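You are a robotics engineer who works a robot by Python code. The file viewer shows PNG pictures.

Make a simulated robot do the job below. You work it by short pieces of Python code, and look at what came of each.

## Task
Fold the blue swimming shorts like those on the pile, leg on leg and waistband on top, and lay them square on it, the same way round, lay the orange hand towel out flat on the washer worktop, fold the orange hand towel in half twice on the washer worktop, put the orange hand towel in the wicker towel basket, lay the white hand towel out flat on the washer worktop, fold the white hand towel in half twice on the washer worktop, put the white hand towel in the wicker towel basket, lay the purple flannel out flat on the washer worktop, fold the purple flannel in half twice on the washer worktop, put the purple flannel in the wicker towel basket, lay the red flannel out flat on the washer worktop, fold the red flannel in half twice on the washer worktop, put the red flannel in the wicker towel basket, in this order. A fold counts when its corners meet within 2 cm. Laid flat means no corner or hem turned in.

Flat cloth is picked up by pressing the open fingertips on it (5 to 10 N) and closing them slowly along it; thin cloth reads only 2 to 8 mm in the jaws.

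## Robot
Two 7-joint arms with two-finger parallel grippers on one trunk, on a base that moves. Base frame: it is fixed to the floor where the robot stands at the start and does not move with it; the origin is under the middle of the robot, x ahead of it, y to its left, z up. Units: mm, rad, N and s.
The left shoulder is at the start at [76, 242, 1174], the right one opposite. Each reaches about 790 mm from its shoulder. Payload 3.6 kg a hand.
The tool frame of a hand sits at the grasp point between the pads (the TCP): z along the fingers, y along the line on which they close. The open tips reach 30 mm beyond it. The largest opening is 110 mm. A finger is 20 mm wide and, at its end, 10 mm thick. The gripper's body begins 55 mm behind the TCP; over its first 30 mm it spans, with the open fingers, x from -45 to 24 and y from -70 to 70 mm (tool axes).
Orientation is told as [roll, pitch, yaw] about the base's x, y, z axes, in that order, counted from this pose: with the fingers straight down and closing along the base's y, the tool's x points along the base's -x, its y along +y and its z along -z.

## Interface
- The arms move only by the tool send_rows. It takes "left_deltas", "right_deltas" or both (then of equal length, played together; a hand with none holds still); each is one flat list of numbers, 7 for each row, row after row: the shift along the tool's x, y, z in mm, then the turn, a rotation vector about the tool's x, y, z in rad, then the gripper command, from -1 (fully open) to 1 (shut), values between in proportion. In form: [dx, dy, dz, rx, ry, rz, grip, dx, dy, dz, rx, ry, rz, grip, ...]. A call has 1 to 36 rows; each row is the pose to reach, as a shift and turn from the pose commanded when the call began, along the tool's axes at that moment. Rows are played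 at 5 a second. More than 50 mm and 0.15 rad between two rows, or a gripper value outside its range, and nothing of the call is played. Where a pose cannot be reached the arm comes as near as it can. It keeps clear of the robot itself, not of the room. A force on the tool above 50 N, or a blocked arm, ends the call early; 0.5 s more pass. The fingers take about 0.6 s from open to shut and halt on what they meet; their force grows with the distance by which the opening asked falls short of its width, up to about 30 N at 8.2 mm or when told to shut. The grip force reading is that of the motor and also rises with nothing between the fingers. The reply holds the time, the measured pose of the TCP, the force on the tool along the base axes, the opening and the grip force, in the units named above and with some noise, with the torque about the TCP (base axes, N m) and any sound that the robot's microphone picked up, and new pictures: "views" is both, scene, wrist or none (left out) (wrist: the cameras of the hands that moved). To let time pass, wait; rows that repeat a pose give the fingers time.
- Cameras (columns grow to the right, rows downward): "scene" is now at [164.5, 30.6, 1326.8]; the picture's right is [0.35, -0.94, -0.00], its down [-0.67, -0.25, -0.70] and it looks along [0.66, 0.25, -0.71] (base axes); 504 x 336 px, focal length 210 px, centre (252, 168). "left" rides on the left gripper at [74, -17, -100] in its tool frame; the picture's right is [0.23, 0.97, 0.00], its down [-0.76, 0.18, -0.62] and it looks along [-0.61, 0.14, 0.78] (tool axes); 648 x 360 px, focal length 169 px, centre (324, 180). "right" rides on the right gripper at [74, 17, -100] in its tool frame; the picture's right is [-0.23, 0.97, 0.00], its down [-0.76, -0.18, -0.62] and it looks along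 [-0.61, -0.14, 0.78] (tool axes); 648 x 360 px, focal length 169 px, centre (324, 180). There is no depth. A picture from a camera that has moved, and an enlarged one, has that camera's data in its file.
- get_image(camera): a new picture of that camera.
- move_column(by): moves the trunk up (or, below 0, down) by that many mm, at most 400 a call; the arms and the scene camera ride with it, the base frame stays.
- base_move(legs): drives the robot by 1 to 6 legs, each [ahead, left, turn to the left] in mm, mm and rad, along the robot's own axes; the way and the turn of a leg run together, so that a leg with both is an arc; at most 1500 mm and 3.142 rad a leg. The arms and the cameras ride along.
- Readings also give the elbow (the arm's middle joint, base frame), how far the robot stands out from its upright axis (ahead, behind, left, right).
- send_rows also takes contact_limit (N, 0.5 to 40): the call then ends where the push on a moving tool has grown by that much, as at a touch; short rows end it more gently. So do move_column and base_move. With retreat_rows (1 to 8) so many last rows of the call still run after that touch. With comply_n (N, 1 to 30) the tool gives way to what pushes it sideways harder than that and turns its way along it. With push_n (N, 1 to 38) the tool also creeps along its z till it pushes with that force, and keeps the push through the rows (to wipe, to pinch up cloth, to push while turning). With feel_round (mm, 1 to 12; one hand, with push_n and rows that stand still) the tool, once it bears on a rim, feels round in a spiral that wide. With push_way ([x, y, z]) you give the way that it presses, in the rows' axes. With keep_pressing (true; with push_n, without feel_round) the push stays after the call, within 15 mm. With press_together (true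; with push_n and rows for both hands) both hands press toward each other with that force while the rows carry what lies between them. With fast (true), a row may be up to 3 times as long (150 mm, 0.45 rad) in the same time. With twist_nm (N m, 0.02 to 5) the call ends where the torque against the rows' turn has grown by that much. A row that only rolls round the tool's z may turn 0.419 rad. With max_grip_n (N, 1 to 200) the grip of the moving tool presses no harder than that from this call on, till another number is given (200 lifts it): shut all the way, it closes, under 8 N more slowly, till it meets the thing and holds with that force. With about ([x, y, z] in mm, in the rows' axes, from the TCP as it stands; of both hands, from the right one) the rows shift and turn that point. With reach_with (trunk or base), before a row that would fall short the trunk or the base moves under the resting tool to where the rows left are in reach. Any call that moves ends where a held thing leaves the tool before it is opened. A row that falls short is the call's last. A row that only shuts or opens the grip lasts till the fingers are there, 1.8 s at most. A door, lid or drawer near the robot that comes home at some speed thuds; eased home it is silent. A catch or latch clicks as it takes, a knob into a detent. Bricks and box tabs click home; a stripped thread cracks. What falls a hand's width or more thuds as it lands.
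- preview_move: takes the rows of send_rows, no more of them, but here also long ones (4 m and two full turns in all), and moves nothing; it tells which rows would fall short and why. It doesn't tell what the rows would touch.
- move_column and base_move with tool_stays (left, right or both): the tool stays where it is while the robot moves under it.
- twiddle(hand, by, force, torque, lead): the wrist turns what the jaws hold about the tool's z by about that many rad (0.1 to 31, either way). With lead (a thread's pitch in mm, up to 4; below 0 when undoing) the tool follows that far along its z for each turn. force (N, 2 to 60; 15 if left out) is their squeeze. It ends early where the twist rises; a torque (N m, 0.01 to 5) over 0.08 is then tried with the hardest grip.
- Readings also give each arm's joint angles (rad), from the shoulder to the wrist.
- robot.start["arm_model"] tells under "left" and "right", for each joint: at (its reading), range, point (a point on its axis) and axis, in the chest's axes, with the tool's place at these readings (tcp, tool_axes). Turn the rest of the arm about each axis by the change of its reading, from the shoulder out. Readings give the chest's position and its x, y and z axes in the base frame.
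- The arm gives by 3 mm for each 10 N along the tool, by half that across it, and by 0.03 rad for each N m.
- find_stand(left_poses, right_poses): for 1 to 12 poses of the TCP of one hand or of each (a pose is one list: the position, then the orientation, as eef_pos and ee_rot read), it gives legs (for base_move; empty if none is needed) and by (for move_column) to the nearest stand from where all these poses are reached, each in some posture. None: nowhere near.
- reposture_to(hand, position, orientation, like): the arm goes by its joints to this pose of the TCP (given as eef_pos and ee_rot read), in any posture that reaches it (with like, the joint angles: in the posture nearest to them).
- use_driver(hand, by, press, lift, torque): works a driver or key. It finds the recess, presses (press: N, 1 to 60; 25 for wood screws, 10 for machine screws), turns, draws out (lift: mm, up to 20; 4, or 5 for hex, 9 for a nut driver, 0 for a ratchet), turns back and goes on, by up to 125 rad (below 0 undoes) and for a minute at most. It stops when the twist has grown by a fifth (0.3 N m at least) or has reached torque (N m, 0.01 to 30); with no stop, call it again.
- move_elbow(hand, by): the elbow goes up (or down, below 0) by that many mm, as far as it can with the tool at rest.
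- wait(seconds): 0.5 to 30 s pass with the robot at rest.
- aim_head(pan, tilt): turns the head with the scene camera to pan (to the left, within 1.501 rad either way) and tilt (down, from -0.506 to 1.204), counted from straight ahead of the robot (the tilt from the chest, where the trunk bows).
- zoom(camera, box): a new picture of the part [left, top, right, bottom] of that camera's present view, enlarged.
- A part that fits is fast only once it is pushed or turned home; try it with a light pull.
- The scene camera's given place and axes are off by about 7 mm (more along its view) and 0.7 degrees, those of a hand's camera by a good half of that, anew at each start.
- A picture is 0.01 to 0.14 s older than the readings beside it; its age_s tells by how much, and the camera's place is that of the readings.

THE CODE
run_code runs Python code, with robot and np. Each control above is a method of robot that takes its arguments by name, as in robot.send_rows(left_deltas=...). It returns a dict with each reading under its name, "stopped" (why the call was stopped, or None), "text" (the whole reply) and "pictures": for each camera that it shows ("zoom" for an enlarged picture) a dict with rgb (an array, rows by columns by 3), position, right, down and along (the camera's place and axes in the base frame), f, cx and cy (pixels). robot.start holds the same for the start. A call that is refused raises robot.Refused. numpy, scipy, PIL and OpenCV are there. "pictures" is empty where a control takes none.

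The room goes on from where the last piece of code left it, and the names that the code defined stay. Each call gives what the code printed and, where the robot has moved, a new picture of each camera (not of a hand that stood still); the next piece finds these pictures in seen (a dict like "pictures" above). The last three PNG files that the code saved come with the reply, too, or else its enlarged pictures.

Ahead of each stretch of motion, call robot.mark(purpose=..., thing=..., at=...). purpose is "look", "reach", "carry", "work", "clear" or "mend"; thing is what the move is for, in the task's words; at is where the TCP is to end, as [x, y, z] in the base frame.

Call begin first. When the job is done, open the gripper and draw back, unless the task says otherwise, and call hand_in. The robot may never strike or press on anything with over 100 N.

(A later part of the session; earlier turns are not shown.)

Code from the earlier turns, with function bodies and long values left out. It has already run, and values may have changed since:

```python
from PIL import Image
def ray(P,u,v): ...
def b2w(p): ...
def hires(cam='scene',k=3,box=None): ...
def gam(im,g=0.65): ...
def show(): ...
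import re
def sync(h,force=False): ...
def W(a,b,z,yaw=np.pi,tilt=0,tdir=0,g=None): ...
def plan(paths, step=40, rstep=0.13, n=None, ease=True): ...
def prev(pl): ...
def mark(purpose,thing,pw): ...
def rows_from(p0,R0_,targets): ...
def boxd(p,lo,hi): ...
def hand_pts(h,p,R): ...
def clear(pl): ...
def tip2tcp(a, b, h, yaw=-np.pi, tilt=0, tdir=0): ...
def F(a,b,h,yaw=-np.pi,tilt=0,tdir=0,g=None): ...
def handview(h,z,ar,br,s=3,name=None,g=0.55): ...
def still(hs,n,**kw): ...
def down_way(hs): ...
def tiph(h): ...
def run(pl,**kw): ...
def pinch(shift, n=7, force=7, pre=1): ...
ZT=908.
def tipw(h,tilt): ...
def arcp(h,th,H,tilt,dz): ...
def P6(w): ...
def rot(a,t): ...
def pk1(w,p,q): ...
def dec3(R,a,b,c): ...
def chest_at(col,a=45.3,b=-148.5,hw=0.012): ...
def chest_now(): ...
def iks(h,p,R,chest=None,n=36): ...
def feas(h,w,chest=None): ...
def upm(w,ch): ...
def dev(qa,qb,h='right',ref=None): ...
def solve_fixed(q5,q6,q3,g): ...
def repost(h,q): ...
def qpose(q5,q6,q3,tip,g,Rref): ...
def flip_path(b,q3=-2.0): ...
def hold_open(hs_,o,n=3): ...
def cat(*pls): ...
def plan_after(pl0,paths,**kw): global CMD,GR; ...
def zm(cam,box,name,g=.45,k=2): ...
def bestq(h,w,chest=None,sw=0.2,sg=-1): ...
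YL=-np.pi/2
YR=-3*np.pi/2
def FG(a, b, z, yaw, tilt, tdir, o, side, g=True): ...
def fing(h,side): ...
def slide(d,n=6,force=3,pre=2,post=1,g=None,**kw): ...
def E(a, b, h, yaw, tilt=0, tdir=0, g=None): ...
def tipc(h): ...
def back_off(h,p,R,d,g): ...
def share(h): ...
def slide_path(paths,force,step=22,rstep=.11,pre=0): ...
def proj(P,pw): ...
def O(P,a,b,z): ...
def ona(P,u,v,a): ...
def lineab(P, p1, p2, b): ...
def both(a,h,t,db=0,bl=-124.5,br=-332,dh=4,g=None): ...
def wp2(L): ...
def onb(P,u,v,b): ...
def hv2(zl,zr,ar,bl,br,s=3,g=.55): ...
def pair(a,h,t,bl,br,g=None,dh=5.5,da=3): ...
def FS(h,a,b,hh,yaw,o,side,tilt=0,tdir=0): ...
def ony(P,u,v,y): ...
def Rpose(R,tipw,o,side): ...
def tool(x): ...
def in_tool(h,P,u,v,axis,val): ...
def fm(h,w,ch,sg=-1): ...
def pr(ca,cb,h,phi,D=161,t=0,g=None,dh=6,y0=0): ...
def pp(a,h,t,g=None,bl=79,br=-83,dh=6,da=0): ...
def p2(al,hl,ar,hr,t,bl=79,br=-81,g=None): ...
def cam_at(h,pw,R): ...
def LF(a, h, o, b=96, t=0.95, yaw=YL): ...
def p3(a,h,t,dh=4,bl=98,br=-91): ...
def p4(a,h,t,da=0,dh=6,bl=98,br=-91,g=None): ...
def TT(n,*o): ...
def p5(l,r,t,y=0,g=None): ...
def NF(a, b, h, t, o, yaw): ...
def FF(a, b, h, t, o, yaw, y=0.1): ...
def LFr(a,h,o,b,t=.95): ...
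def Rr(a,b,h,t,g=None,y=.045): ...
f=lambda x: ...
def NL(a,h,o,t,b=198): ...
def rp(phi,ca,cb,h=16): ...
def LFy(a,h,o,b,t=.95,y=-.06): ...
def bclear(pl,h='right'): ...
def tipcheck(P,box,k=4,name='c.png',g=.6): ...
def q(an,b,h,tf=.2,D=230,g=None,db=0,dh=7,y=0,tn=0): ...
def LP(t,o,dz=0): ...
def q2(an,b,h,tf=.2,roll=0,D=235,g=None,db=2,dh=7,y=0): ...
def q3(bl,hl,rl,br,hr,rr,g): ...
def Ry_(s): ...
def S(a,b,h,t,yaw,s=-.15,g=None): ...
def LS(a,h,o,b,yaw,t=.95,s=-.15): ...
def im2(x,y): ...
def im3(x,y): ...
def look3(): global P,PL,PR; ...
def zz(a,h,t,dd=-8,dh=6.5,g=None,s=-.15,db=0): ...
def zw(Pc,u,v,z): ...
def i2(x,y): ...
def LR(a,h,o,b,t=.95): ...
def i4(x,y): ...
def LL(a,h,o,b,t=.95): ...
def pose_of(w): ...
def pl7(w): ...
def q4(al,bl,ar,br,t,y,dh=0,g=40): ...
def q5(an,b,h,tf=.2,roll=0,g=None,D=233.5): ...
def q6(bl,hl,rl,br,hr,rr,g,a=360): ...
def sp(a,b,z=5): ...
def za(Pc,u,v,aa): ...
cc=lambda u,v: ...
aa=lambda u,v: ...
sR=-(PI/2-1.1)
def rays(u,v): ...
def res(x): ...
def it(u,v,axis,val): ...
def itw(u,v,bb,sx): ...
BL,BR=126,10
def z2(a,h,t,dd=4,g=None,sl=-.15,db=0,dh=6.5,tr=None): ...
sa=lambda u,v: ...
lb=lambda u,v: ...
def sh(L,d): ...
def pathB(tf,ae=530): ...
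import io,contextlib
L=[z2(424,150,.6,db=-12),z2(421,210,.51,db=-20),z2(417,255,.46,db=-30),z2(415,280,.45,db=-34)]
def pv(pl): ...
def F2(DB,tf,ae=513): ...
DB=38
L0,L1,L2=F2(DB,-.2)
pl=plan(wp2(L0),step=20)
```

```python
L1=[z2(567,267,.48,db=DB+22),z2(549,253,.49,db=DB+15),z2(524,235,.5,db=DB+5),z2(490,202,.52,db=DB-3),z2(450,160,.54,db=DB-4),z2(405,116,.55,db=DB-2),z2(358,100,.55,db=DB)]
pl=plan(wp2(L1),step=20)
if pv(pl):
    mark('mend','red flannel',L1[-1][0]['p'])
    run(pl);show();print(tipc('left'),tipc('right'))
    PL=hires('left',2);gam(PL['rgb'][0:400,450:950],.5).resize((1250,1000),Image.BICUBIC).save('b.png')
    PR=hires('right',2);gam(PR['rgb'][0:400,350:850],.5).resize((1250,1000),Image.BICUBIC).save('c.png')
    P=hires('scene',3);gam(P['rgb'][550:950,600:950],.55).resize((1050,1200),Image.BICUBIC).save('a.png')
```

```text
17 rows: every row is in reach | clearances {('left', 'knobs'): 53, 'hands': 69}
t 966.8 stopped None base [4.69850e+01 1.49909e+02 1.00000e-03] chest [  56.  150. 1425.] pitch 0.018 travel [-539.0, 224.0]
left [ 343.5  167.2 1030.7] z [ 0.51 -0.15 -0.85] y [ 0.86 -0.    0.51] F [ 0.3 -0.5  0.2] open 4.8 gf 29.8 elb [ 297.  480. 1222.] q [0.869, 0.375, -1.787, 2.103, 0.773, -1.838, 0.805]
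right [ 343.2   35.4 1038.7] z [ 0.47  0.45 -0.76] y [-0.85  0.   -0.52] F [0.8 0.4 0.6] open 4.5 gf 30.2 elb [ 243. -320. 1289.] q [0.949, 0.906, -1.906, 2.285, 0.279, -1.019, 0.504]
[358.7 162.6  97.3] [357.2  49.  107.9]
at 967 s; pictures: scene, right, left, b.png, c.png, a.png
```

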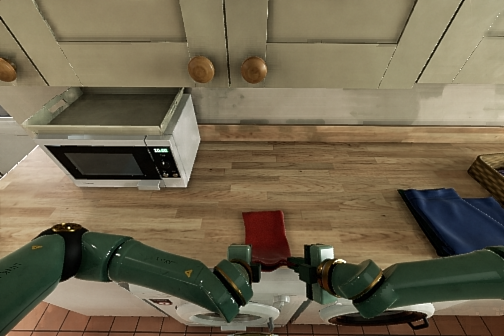

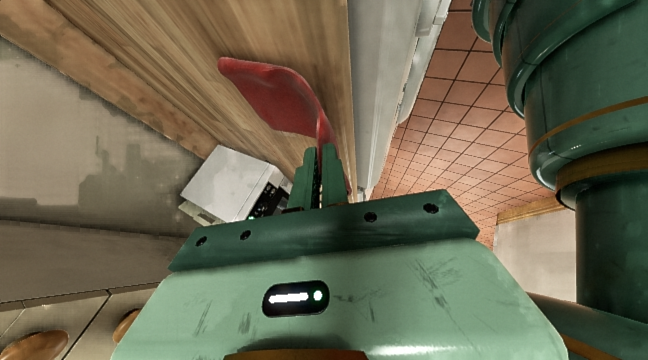

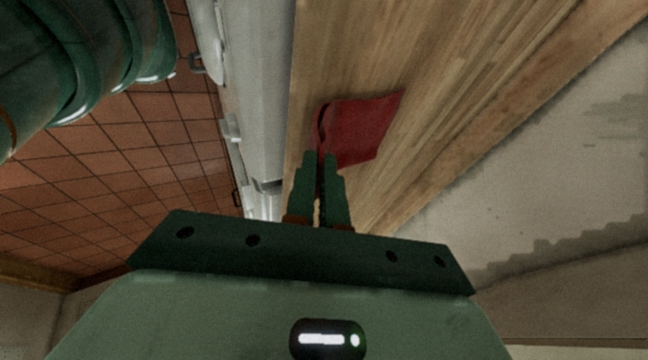

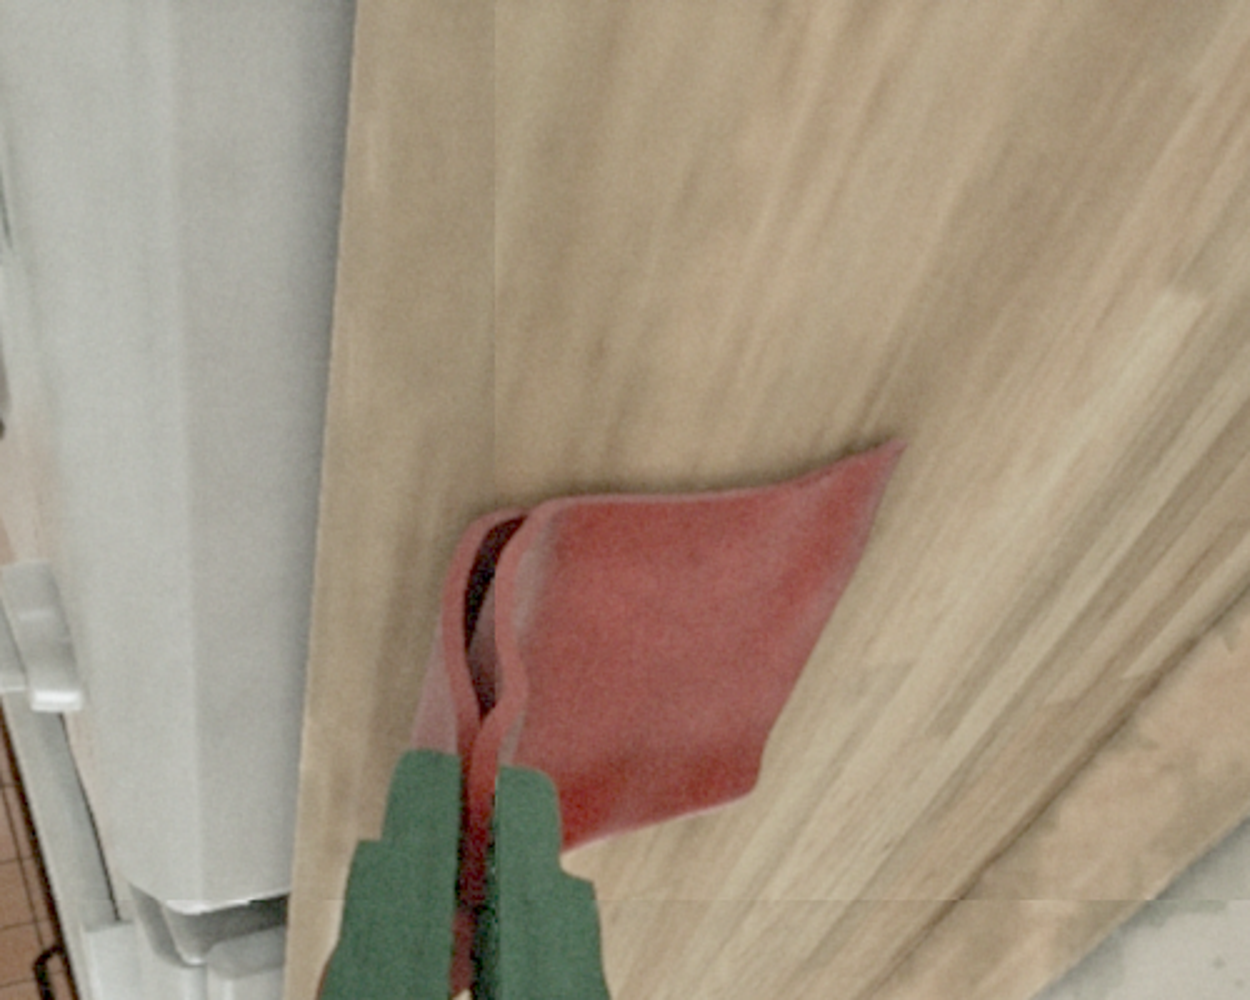

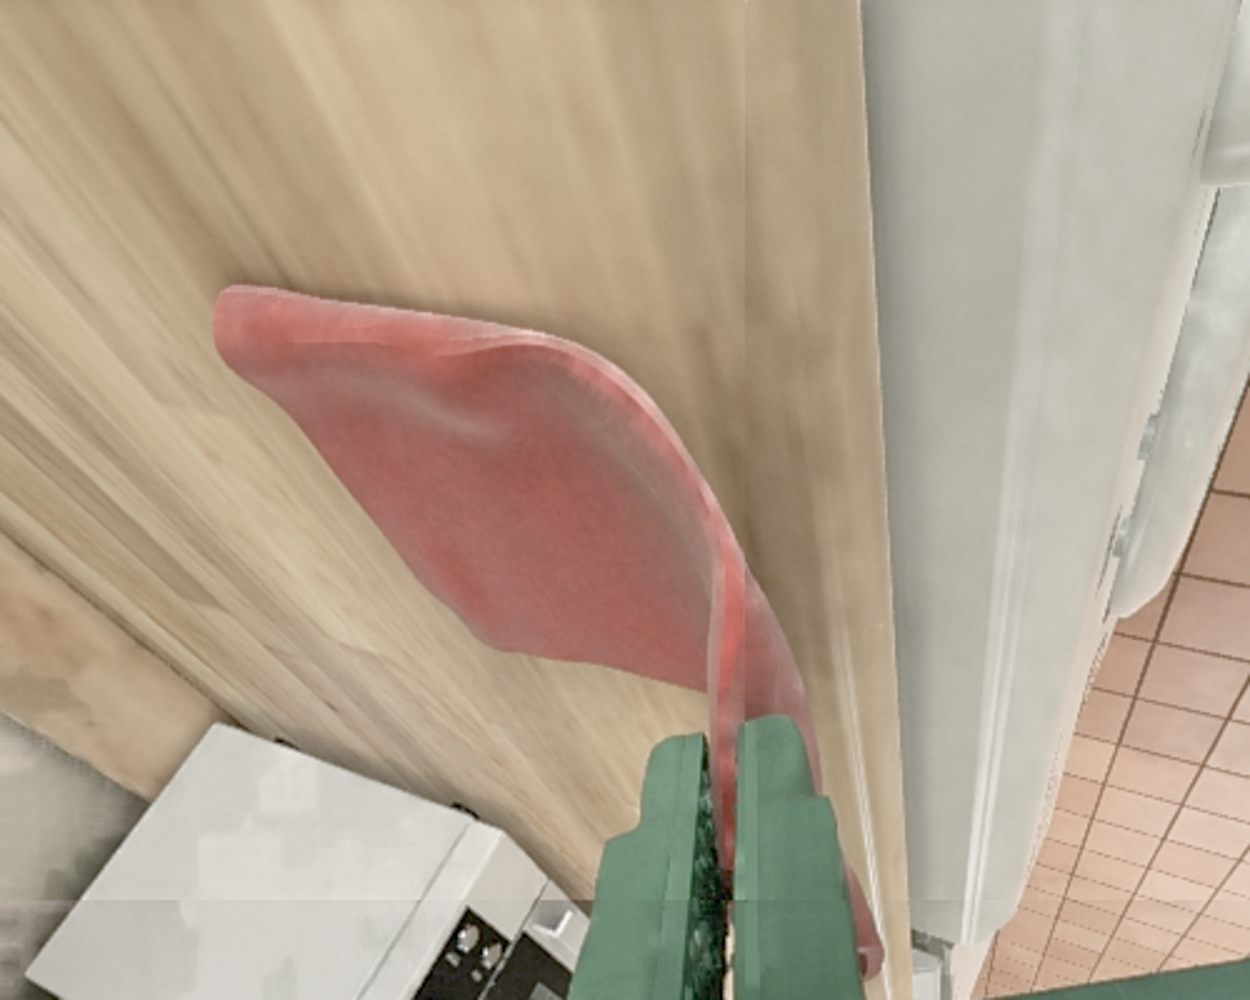

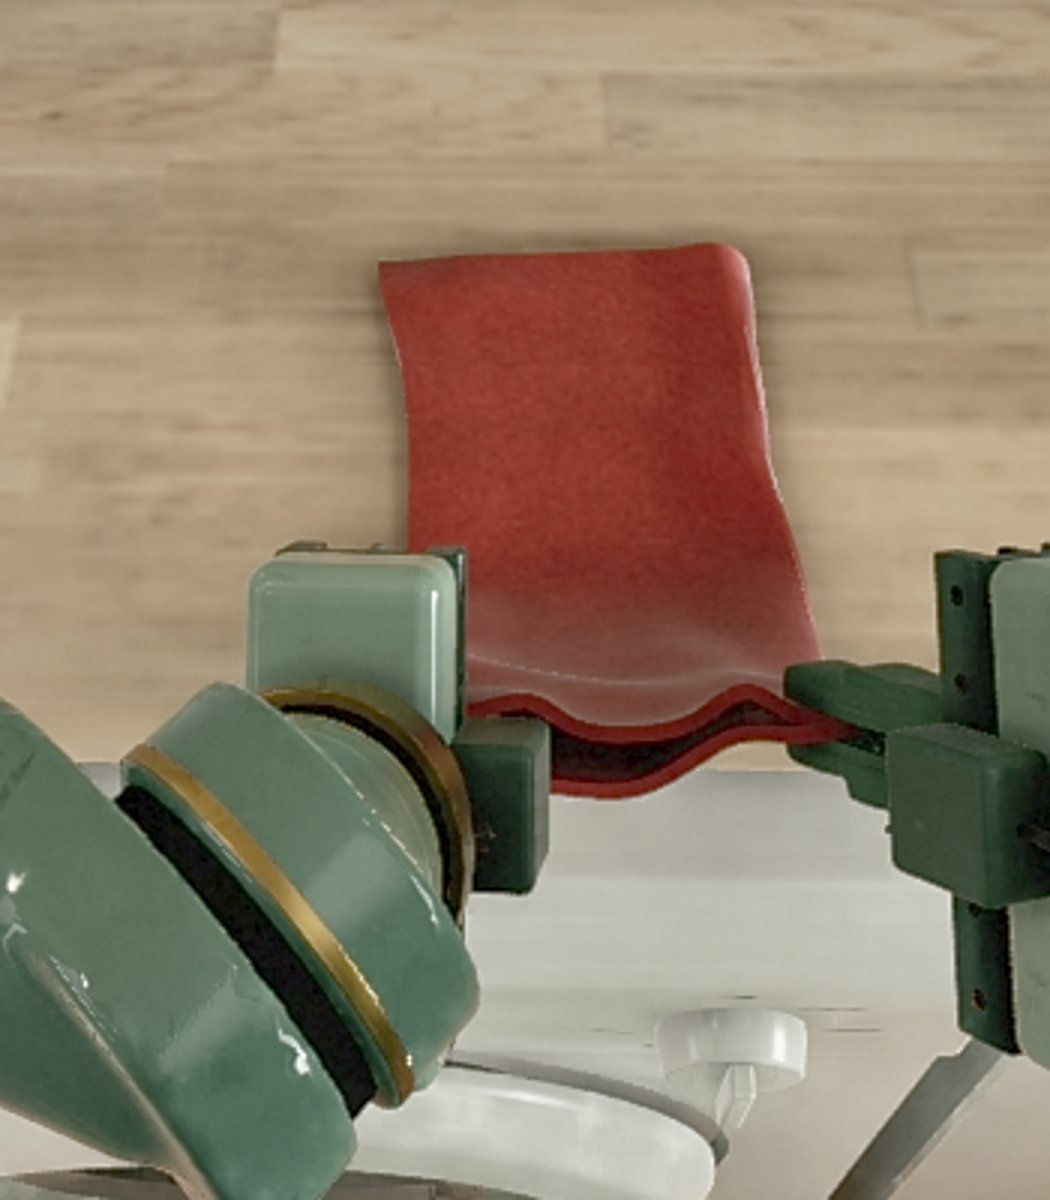

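```python
Qr=zm('right',[205,45,295,105],'c.png',.5,2)
Ql=zm('left',[355,75,425,170],'b.png',.5,2)
Qs=zm('scene',[236,203,296,243],'a.png',.5,2)
```

```text
at 967 s; pictures: c.png, b.png, a.png
```

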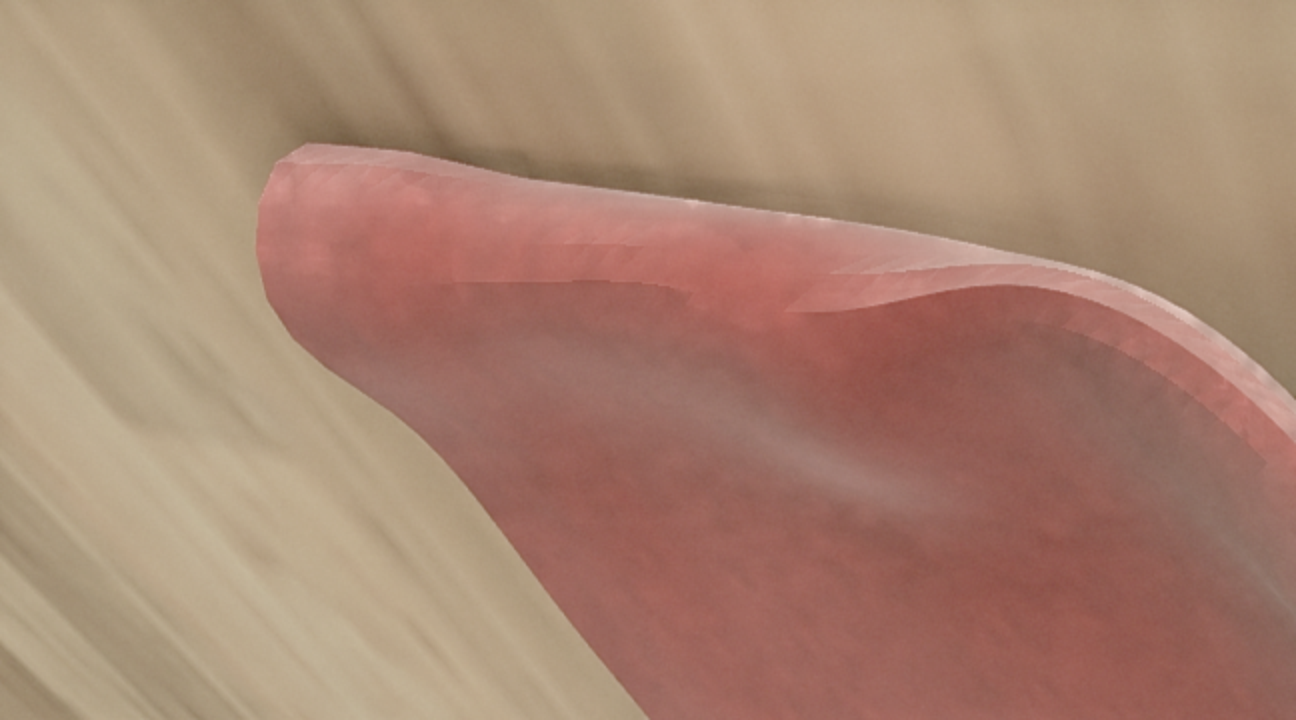

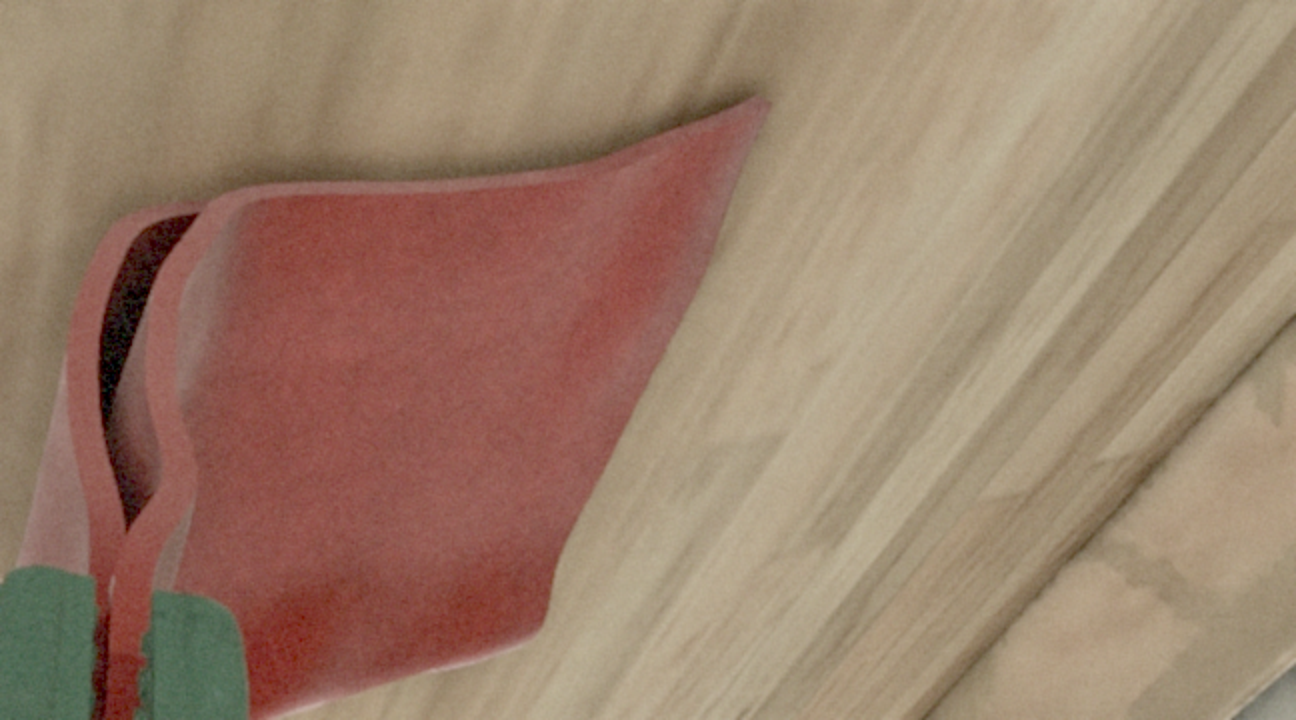

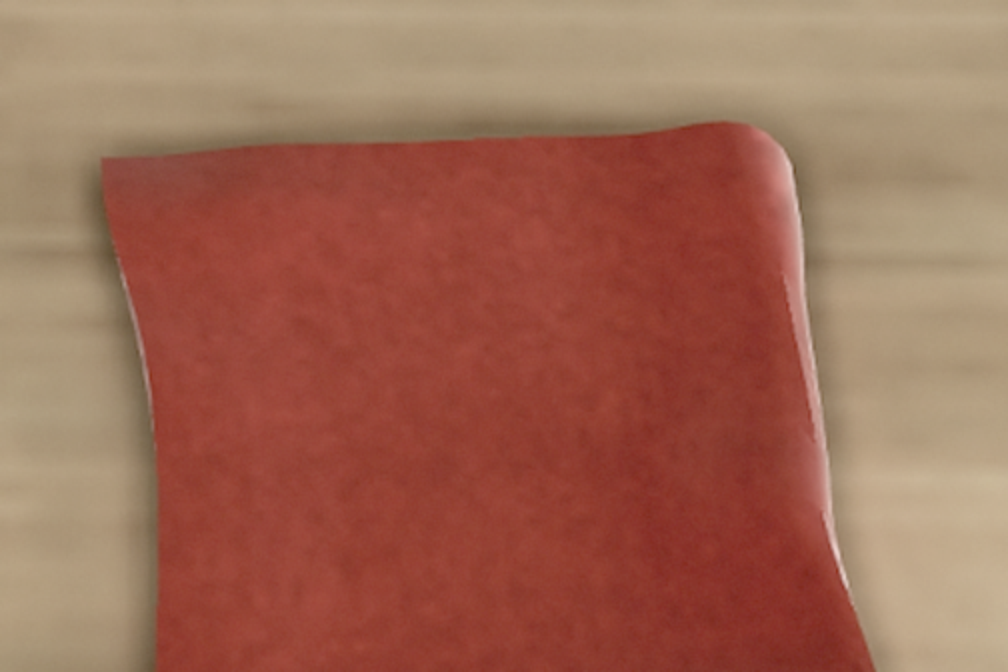

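```python
print('top corner',zw(Qs,103,158,5),'step',zw(Qs,262,145,10),'edge',zw(Qs,620,134,11))
TT('ridge top',(Qs,735,122),(Qr,270,300));TT('ridge right',(Qs,790,162),(Qr,275,165))
for uv in[(140,340),(158,450),(158,660)]: print('hem',zw(Qs,*uv,9))
for uv in[(803,250),(815,400),(830,520),(870,660)]: print('fold',zw(Qs,*uv,14))
print('left cam: corner',zw(Ql,765,100,12),'hem',zw(Ql,580,165,16),zw(Ql,400,183,16),zw(Ql,250,188,16),'bottom hem',zw(Ql,190,206,10))
```

```text
top corner [572.1 187.9   5. ] step [572.4 153.2  10. ] edge [574.9  75.4  11. ]
ridge top [571.   50.7  24.4] [1.9 1.9]
ridge right [565.5  39.2  16.5] [1.2 1.2]
hem [525.8 178.3   9. ]
hem [501.1 174.    9. ]
hem [456.8 172.8   9. ]
fold [544.7  39.   14. ]
fold [510.   40.1  14. ]
fold [483.9  39.8  14. ]
fold [455.   35.3  14. ]
left cam: corner [547.1 187.   12. ] hem [496.7 175.5  16. ] [453.1 172.3  16. ] [420.9 171.5  16. ] bottom hem [414.4 165.6  10. ]
at 967 s; pictures: none, as the robot has not moved
```

```python
def z3(al,hl,ar,hr,t,db,sp=115,tr=None,g=None):
    tr=t if tr is None else tr
    return S(al,BR+db+sp,hl,t,YL,-.15,g),S(ar,BR+db,hr,tr,YR,sR,g)
L2=[z3(395,118,394,127,.4,39),z3(440,130,441,138,.22,42),z3(480,118,488,122,.05,45,113),z3(508,88,524,88,-.12,48,112),z3(519,64,541,58,-.2,49,111)]
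pl=plan(wp2(L2),step=20)
if pv(pl):
    mark('work','red flannel',L2[-1][0]['p'])
    run(pl);show();print(tipc('left'),tipc('right'))
    PL=hires('left',2);gam(PL['rgb'][100:500,350:900],.5).resize((1375,1000),Image.BICUBIC).save('b.png')
    PR=hires('right',2);gam(PR['rgb'][100:500,400:950],.5).resize((1375,1000),Image.BICUBIC).save('c.png')
    P=hires('scene',3);gam(P['rgb'][500:900,600:950],.55).resize((1050,1200),Image.BICUBIC).save('a.png')
```

```text
14 rows: every row is in reach | clearances {'hands': 67}
t 970.1 stopped None base [4.69850e+01 1.49909e+02 1.00000e-03] chest [  56.  150. 1425.] pitch 0.018 travel [-539.0, 224.0]
left [ 523.7  173.8 1001.4] z [-0.2  -0.15 -0.97] y [ 0.98 -0.   -0.2 ] F [ 0.4 -0.4  0.1] open 4.8 gf 30.3 elb [ 348.  380. 1273.] q [1.065, 0.052, -1.41, 0.822, 1.829, -1.611, -0.351]
right [545.9  45.5 994.2] z [-0.17  0.46 -0.87] y [-0.98  0.01  0.19] F [ 0.8 -0.1  0.6] open 4.5 gf 29.8 elb [ 357. -162. 1305.] q [1.206, 0.318, -1.831, 0.869, 2.433, -1.164, -0.901]
[517.8 169.2  64.3] [541.   59.2  60. ]
at 970 s; pictures: scene, right, left, b.png, c.png, a.png
```

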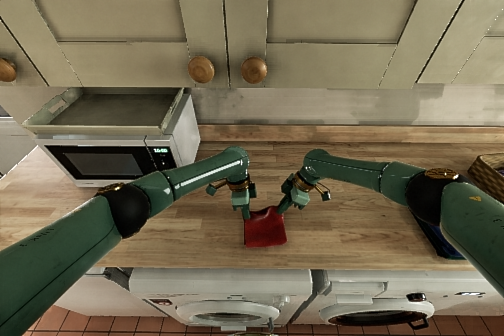

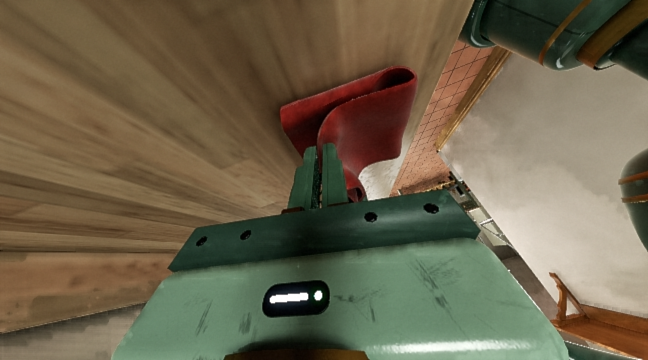

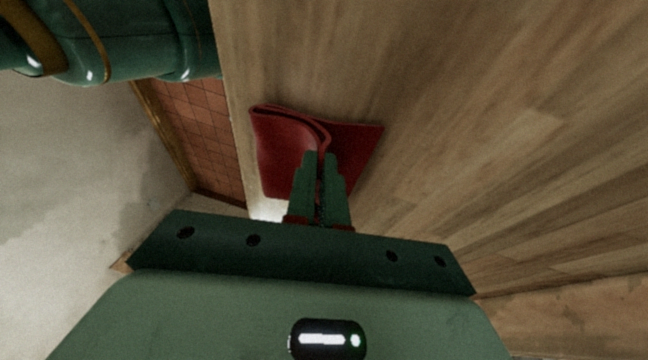

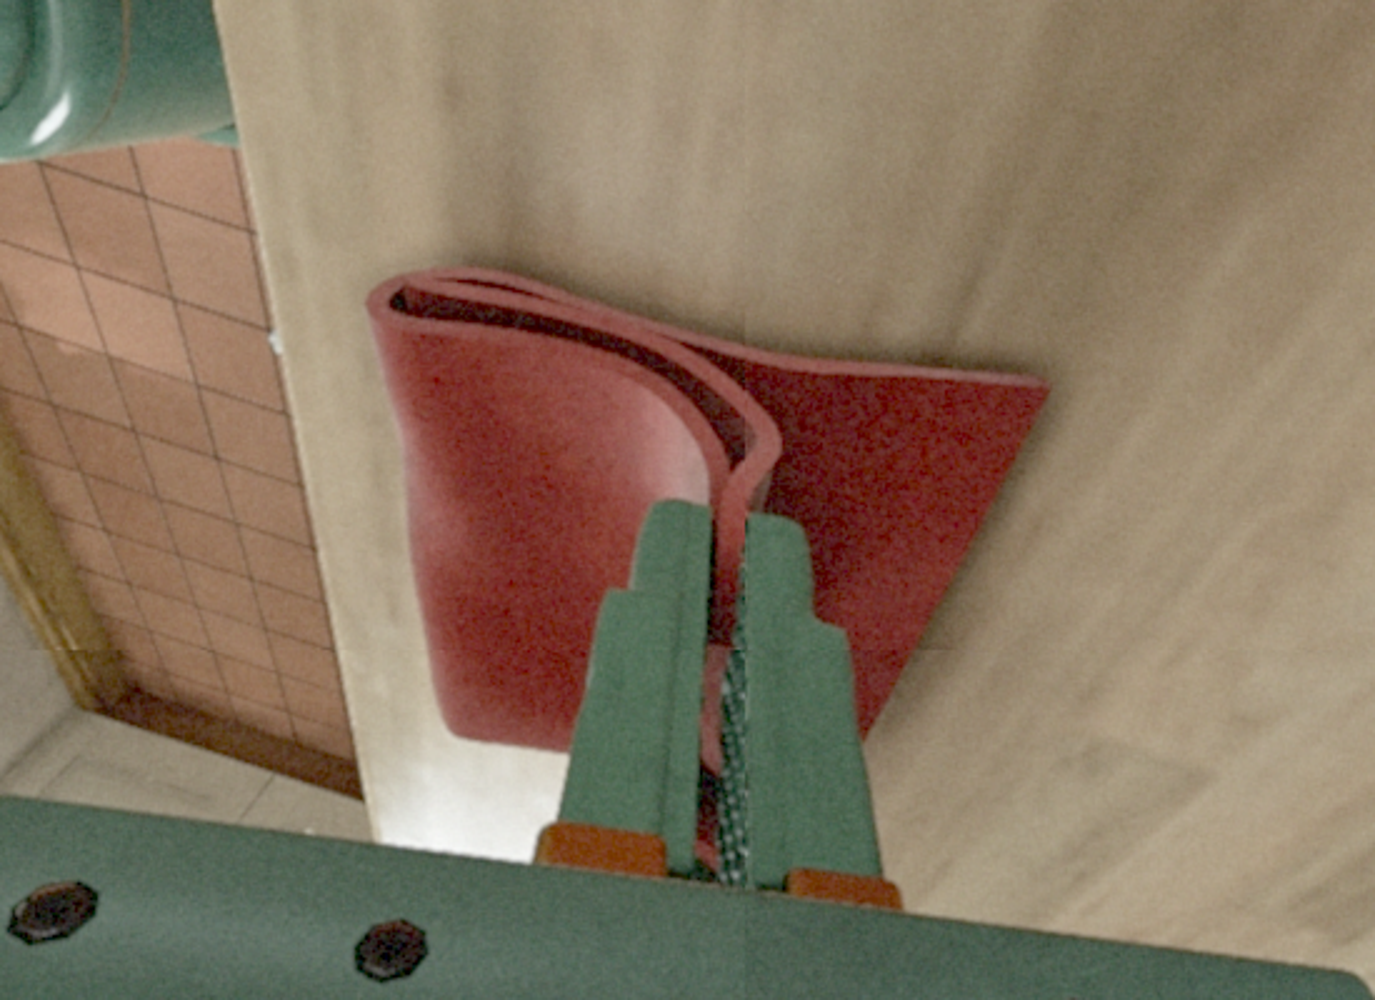

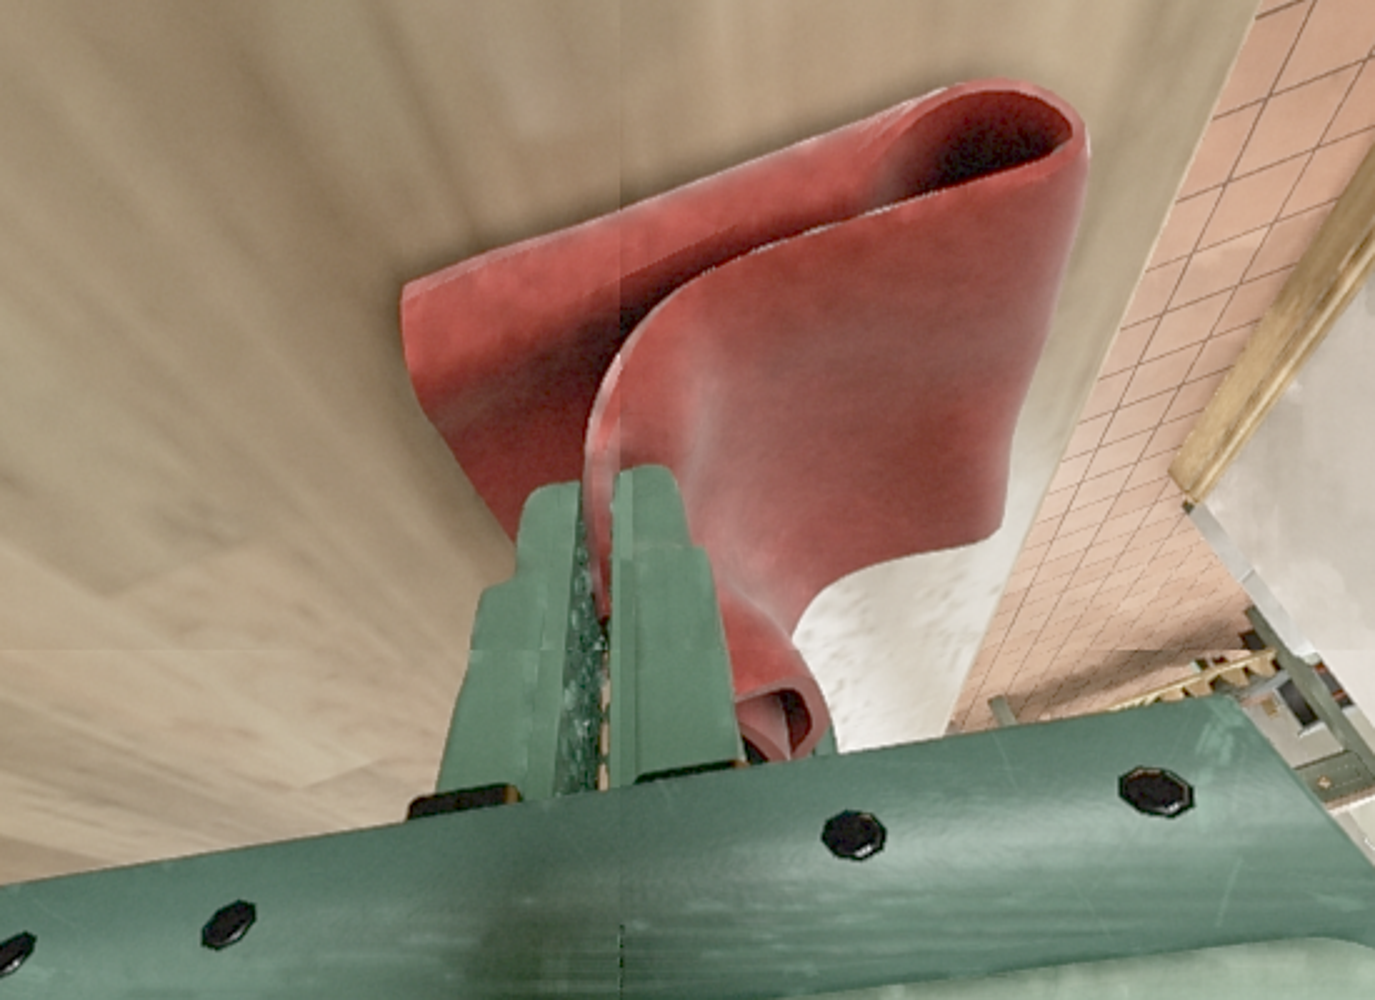

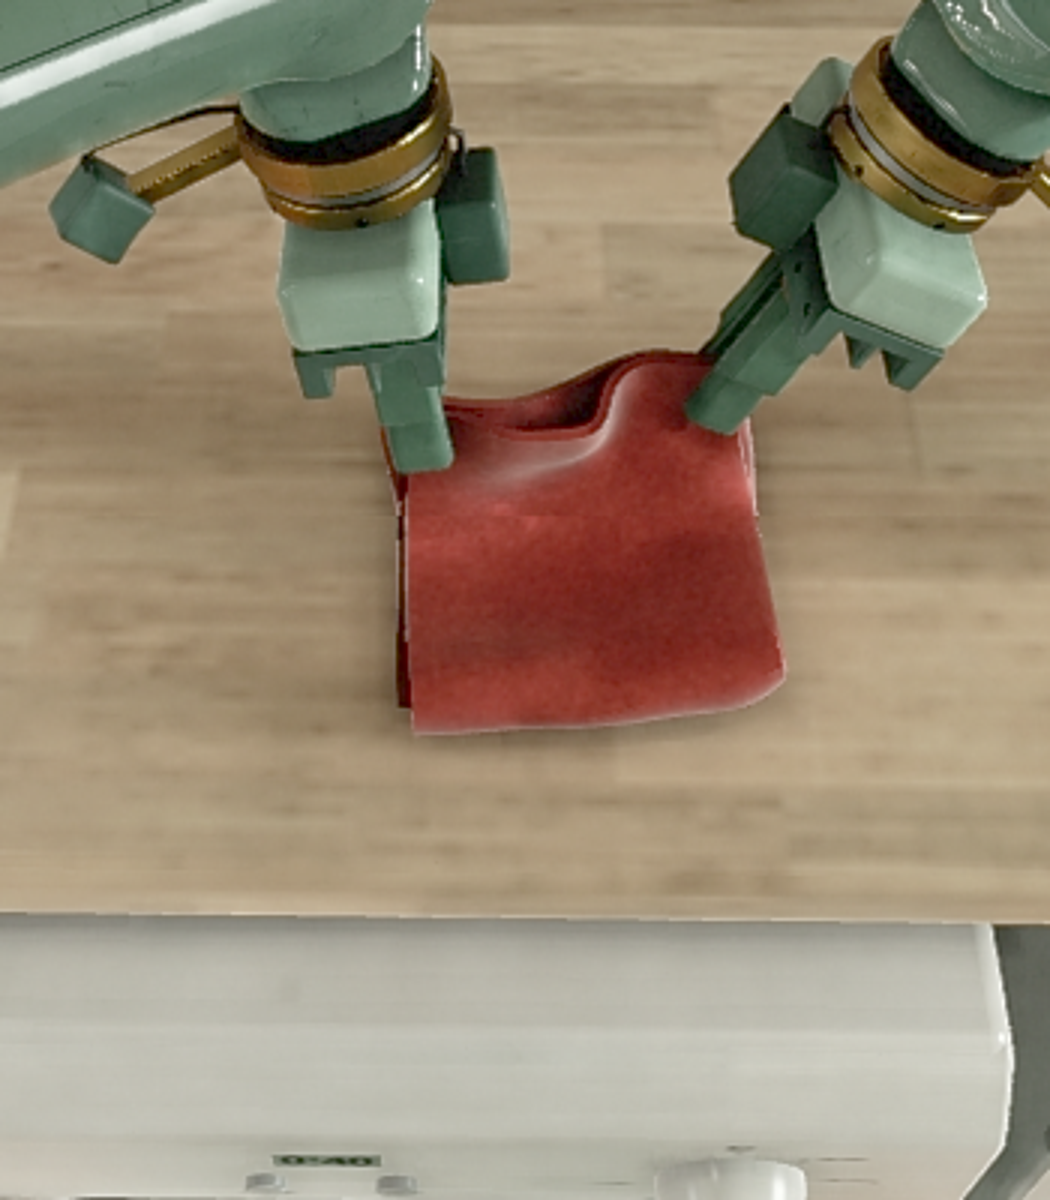

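```python
lb=lambda u,v:(350+u/2.5,100+v/2.5);rc=lambda u,v:(400+u/2.5,100+v/2.5);sa=lambda u,v:(600+u/3,500+v/3)
def onb_(Pc,u,v,bb):
    o,d=ray(Pc,u,v);o=b2w(o);d=b2w(d);return (o+d*(bb-o[1])/d[1]-[0,0,ZT]).round(1)
print('L tip corners',zw(PL,*lb(710,506),66),zw(PL,*lb(750,516),66))
print('far corner',zw(PL,*lb(1048,385),5),zw(PL,*lb(1048,385),12),'hem',zw(PL,*lb(800,362),9),'far edge',zw(PL,*lb(865,738),11))
print('inner bend',onb_(PL,*lb(780,450),176),onb_(PL,*lb(780,450),170),onb_(PL,*lb(700,350),176),'fold',onb_(PL,*lb(368,300),174))
print('R tip',zw(PR,*rc(615,470),55),zw(PR,*rc(582,484),55))
print('ridge',zw(PR,*rc(403,290),16),zw(PR,*rc(415,395),24),'held fold',[onb_(PR,*rc(*uv),45) for uv in[(586,440),(615,360),(700,275),(900,205),(1088,130)]])
print('scene: loop',zw(P,*sa(415,734),22),zw(P,*sa(785,675),25),'corner',zw(P,*sa(381,428),5),'ridge',zw(P,*sa(752,440),15))
Qs=zm('scene',[236,198,296,238],'a.png',.5,2)
```

```text
L tip corners [511.5 171.7  66. ] [518.6 172.3  66. ]
far corner [568.1 183.5   5. ] [566.5 186.5  12. ] hem [516.6 172.6   9. ] far edge [569.   63.5  11. ]
inner bend [519.6 176.   49.4] [519.2 170.   40.1] [497.2 176.   24.2] fold [436.6 174.   42.5]
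R tip [539.7  49.9  55. ] [545.8  50.2  55. ]
ridge [563.1  32.7  16. ] [569.5  48.   24. ] held fold [array([542.5,  45. ,  50.9]), array([533.1,  45. ,  36.9]), array([513.7,  45. ,  25.8]), array([477.7,  45. ,  28. ]), array([444.3,  45. ,  28.1])]
scene: loop [431.8 169.7  22. ] [452.3  38.7  25. ] corner [564.8 186.8   5. ] ridge [553.7  39.   15. ]
at 970 s; pictures: a.png
```

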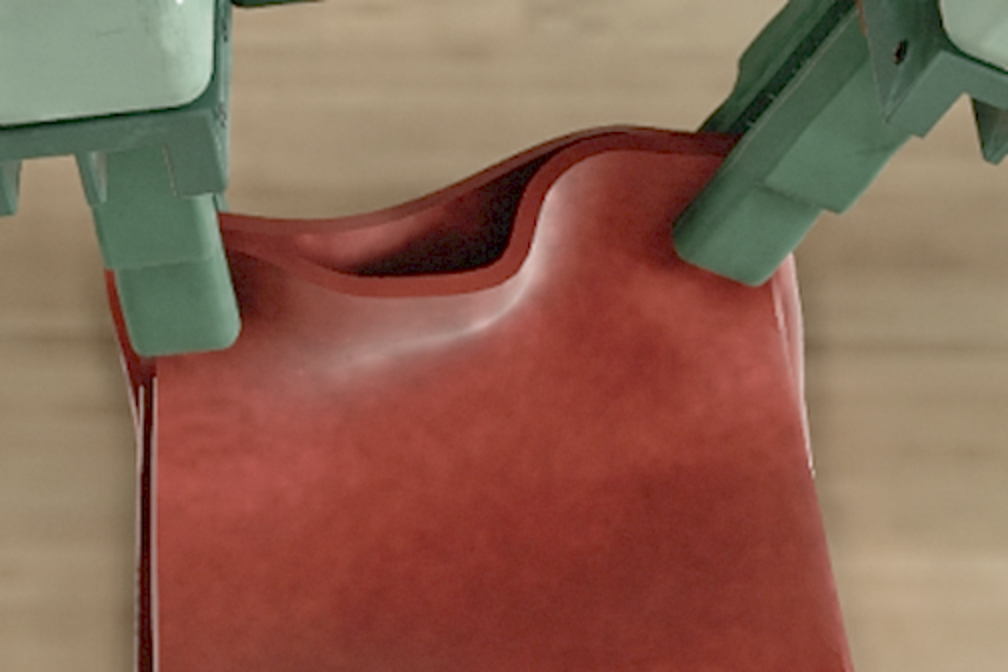

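```python
L3=[z3(519,60,541,49,-.2,47,110),z3(519,57,541,41,-.2,40,109),z3(519,54,541,33,-.2,31,108)]
pl=plan(wp2(L3),step=5)
if pv(pl):
    mark('work','red flannel',L3[-1][1]['p'])
    run(pl);show();print(tipc('left'),tipc('right'))
    PL=hires('left',2);gam(PL['rgb'][100:500,350:900],.45).resize((1375,1000),Image.BICUBIC).save('b.png')
    PR=hires('right',2);gam(PR['rgb'][100:500,400:950],.5).resize((1375,1000),Image.BICUBIC).save('c.png')
    P=hires('scene',3);gam(P['rgb'][500:900,600:950],.55).resize((1050,1200),Image.BICUBIC).save('a.png')
```

```text
8 rows: every row is in reach | clearances {'hands': 66}
t 972.3 stopped None base [4.69850e+01 1.49909e+02 1.00000e-03] chest [  56.  150. 1425.] pitch 0.018 travel [-539.0, 224.0]
left [524.  152.9 991.2] z [-0.2  -0.15 -0.97] y [ 0.98 -0.   -0.2 ] F [ 0.5 -0.7  0.3] open 4.8 gf 29.8 elb [ 344.  348. 1272.] q [1.058, -0.052, -1.401, 0.668, 1.81, -1.583, -0.412]
right [545.6  27.4 968.7] z [-0.17  0.46 -0.87] y [-0.98  0.    0.19] F [0.7 0.4 1.6] open 4.5 gf 30.4 elb [ 350. -154. 1286.] q [1.138, 0.295, -1.787, 0.74, 2.449, -1.204, -0.997]
[518.  148.3  54.2] [540.5  41.2  34.5]
at 972 s; pictures: scene, right, left, b.png, c.png, a.png
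```

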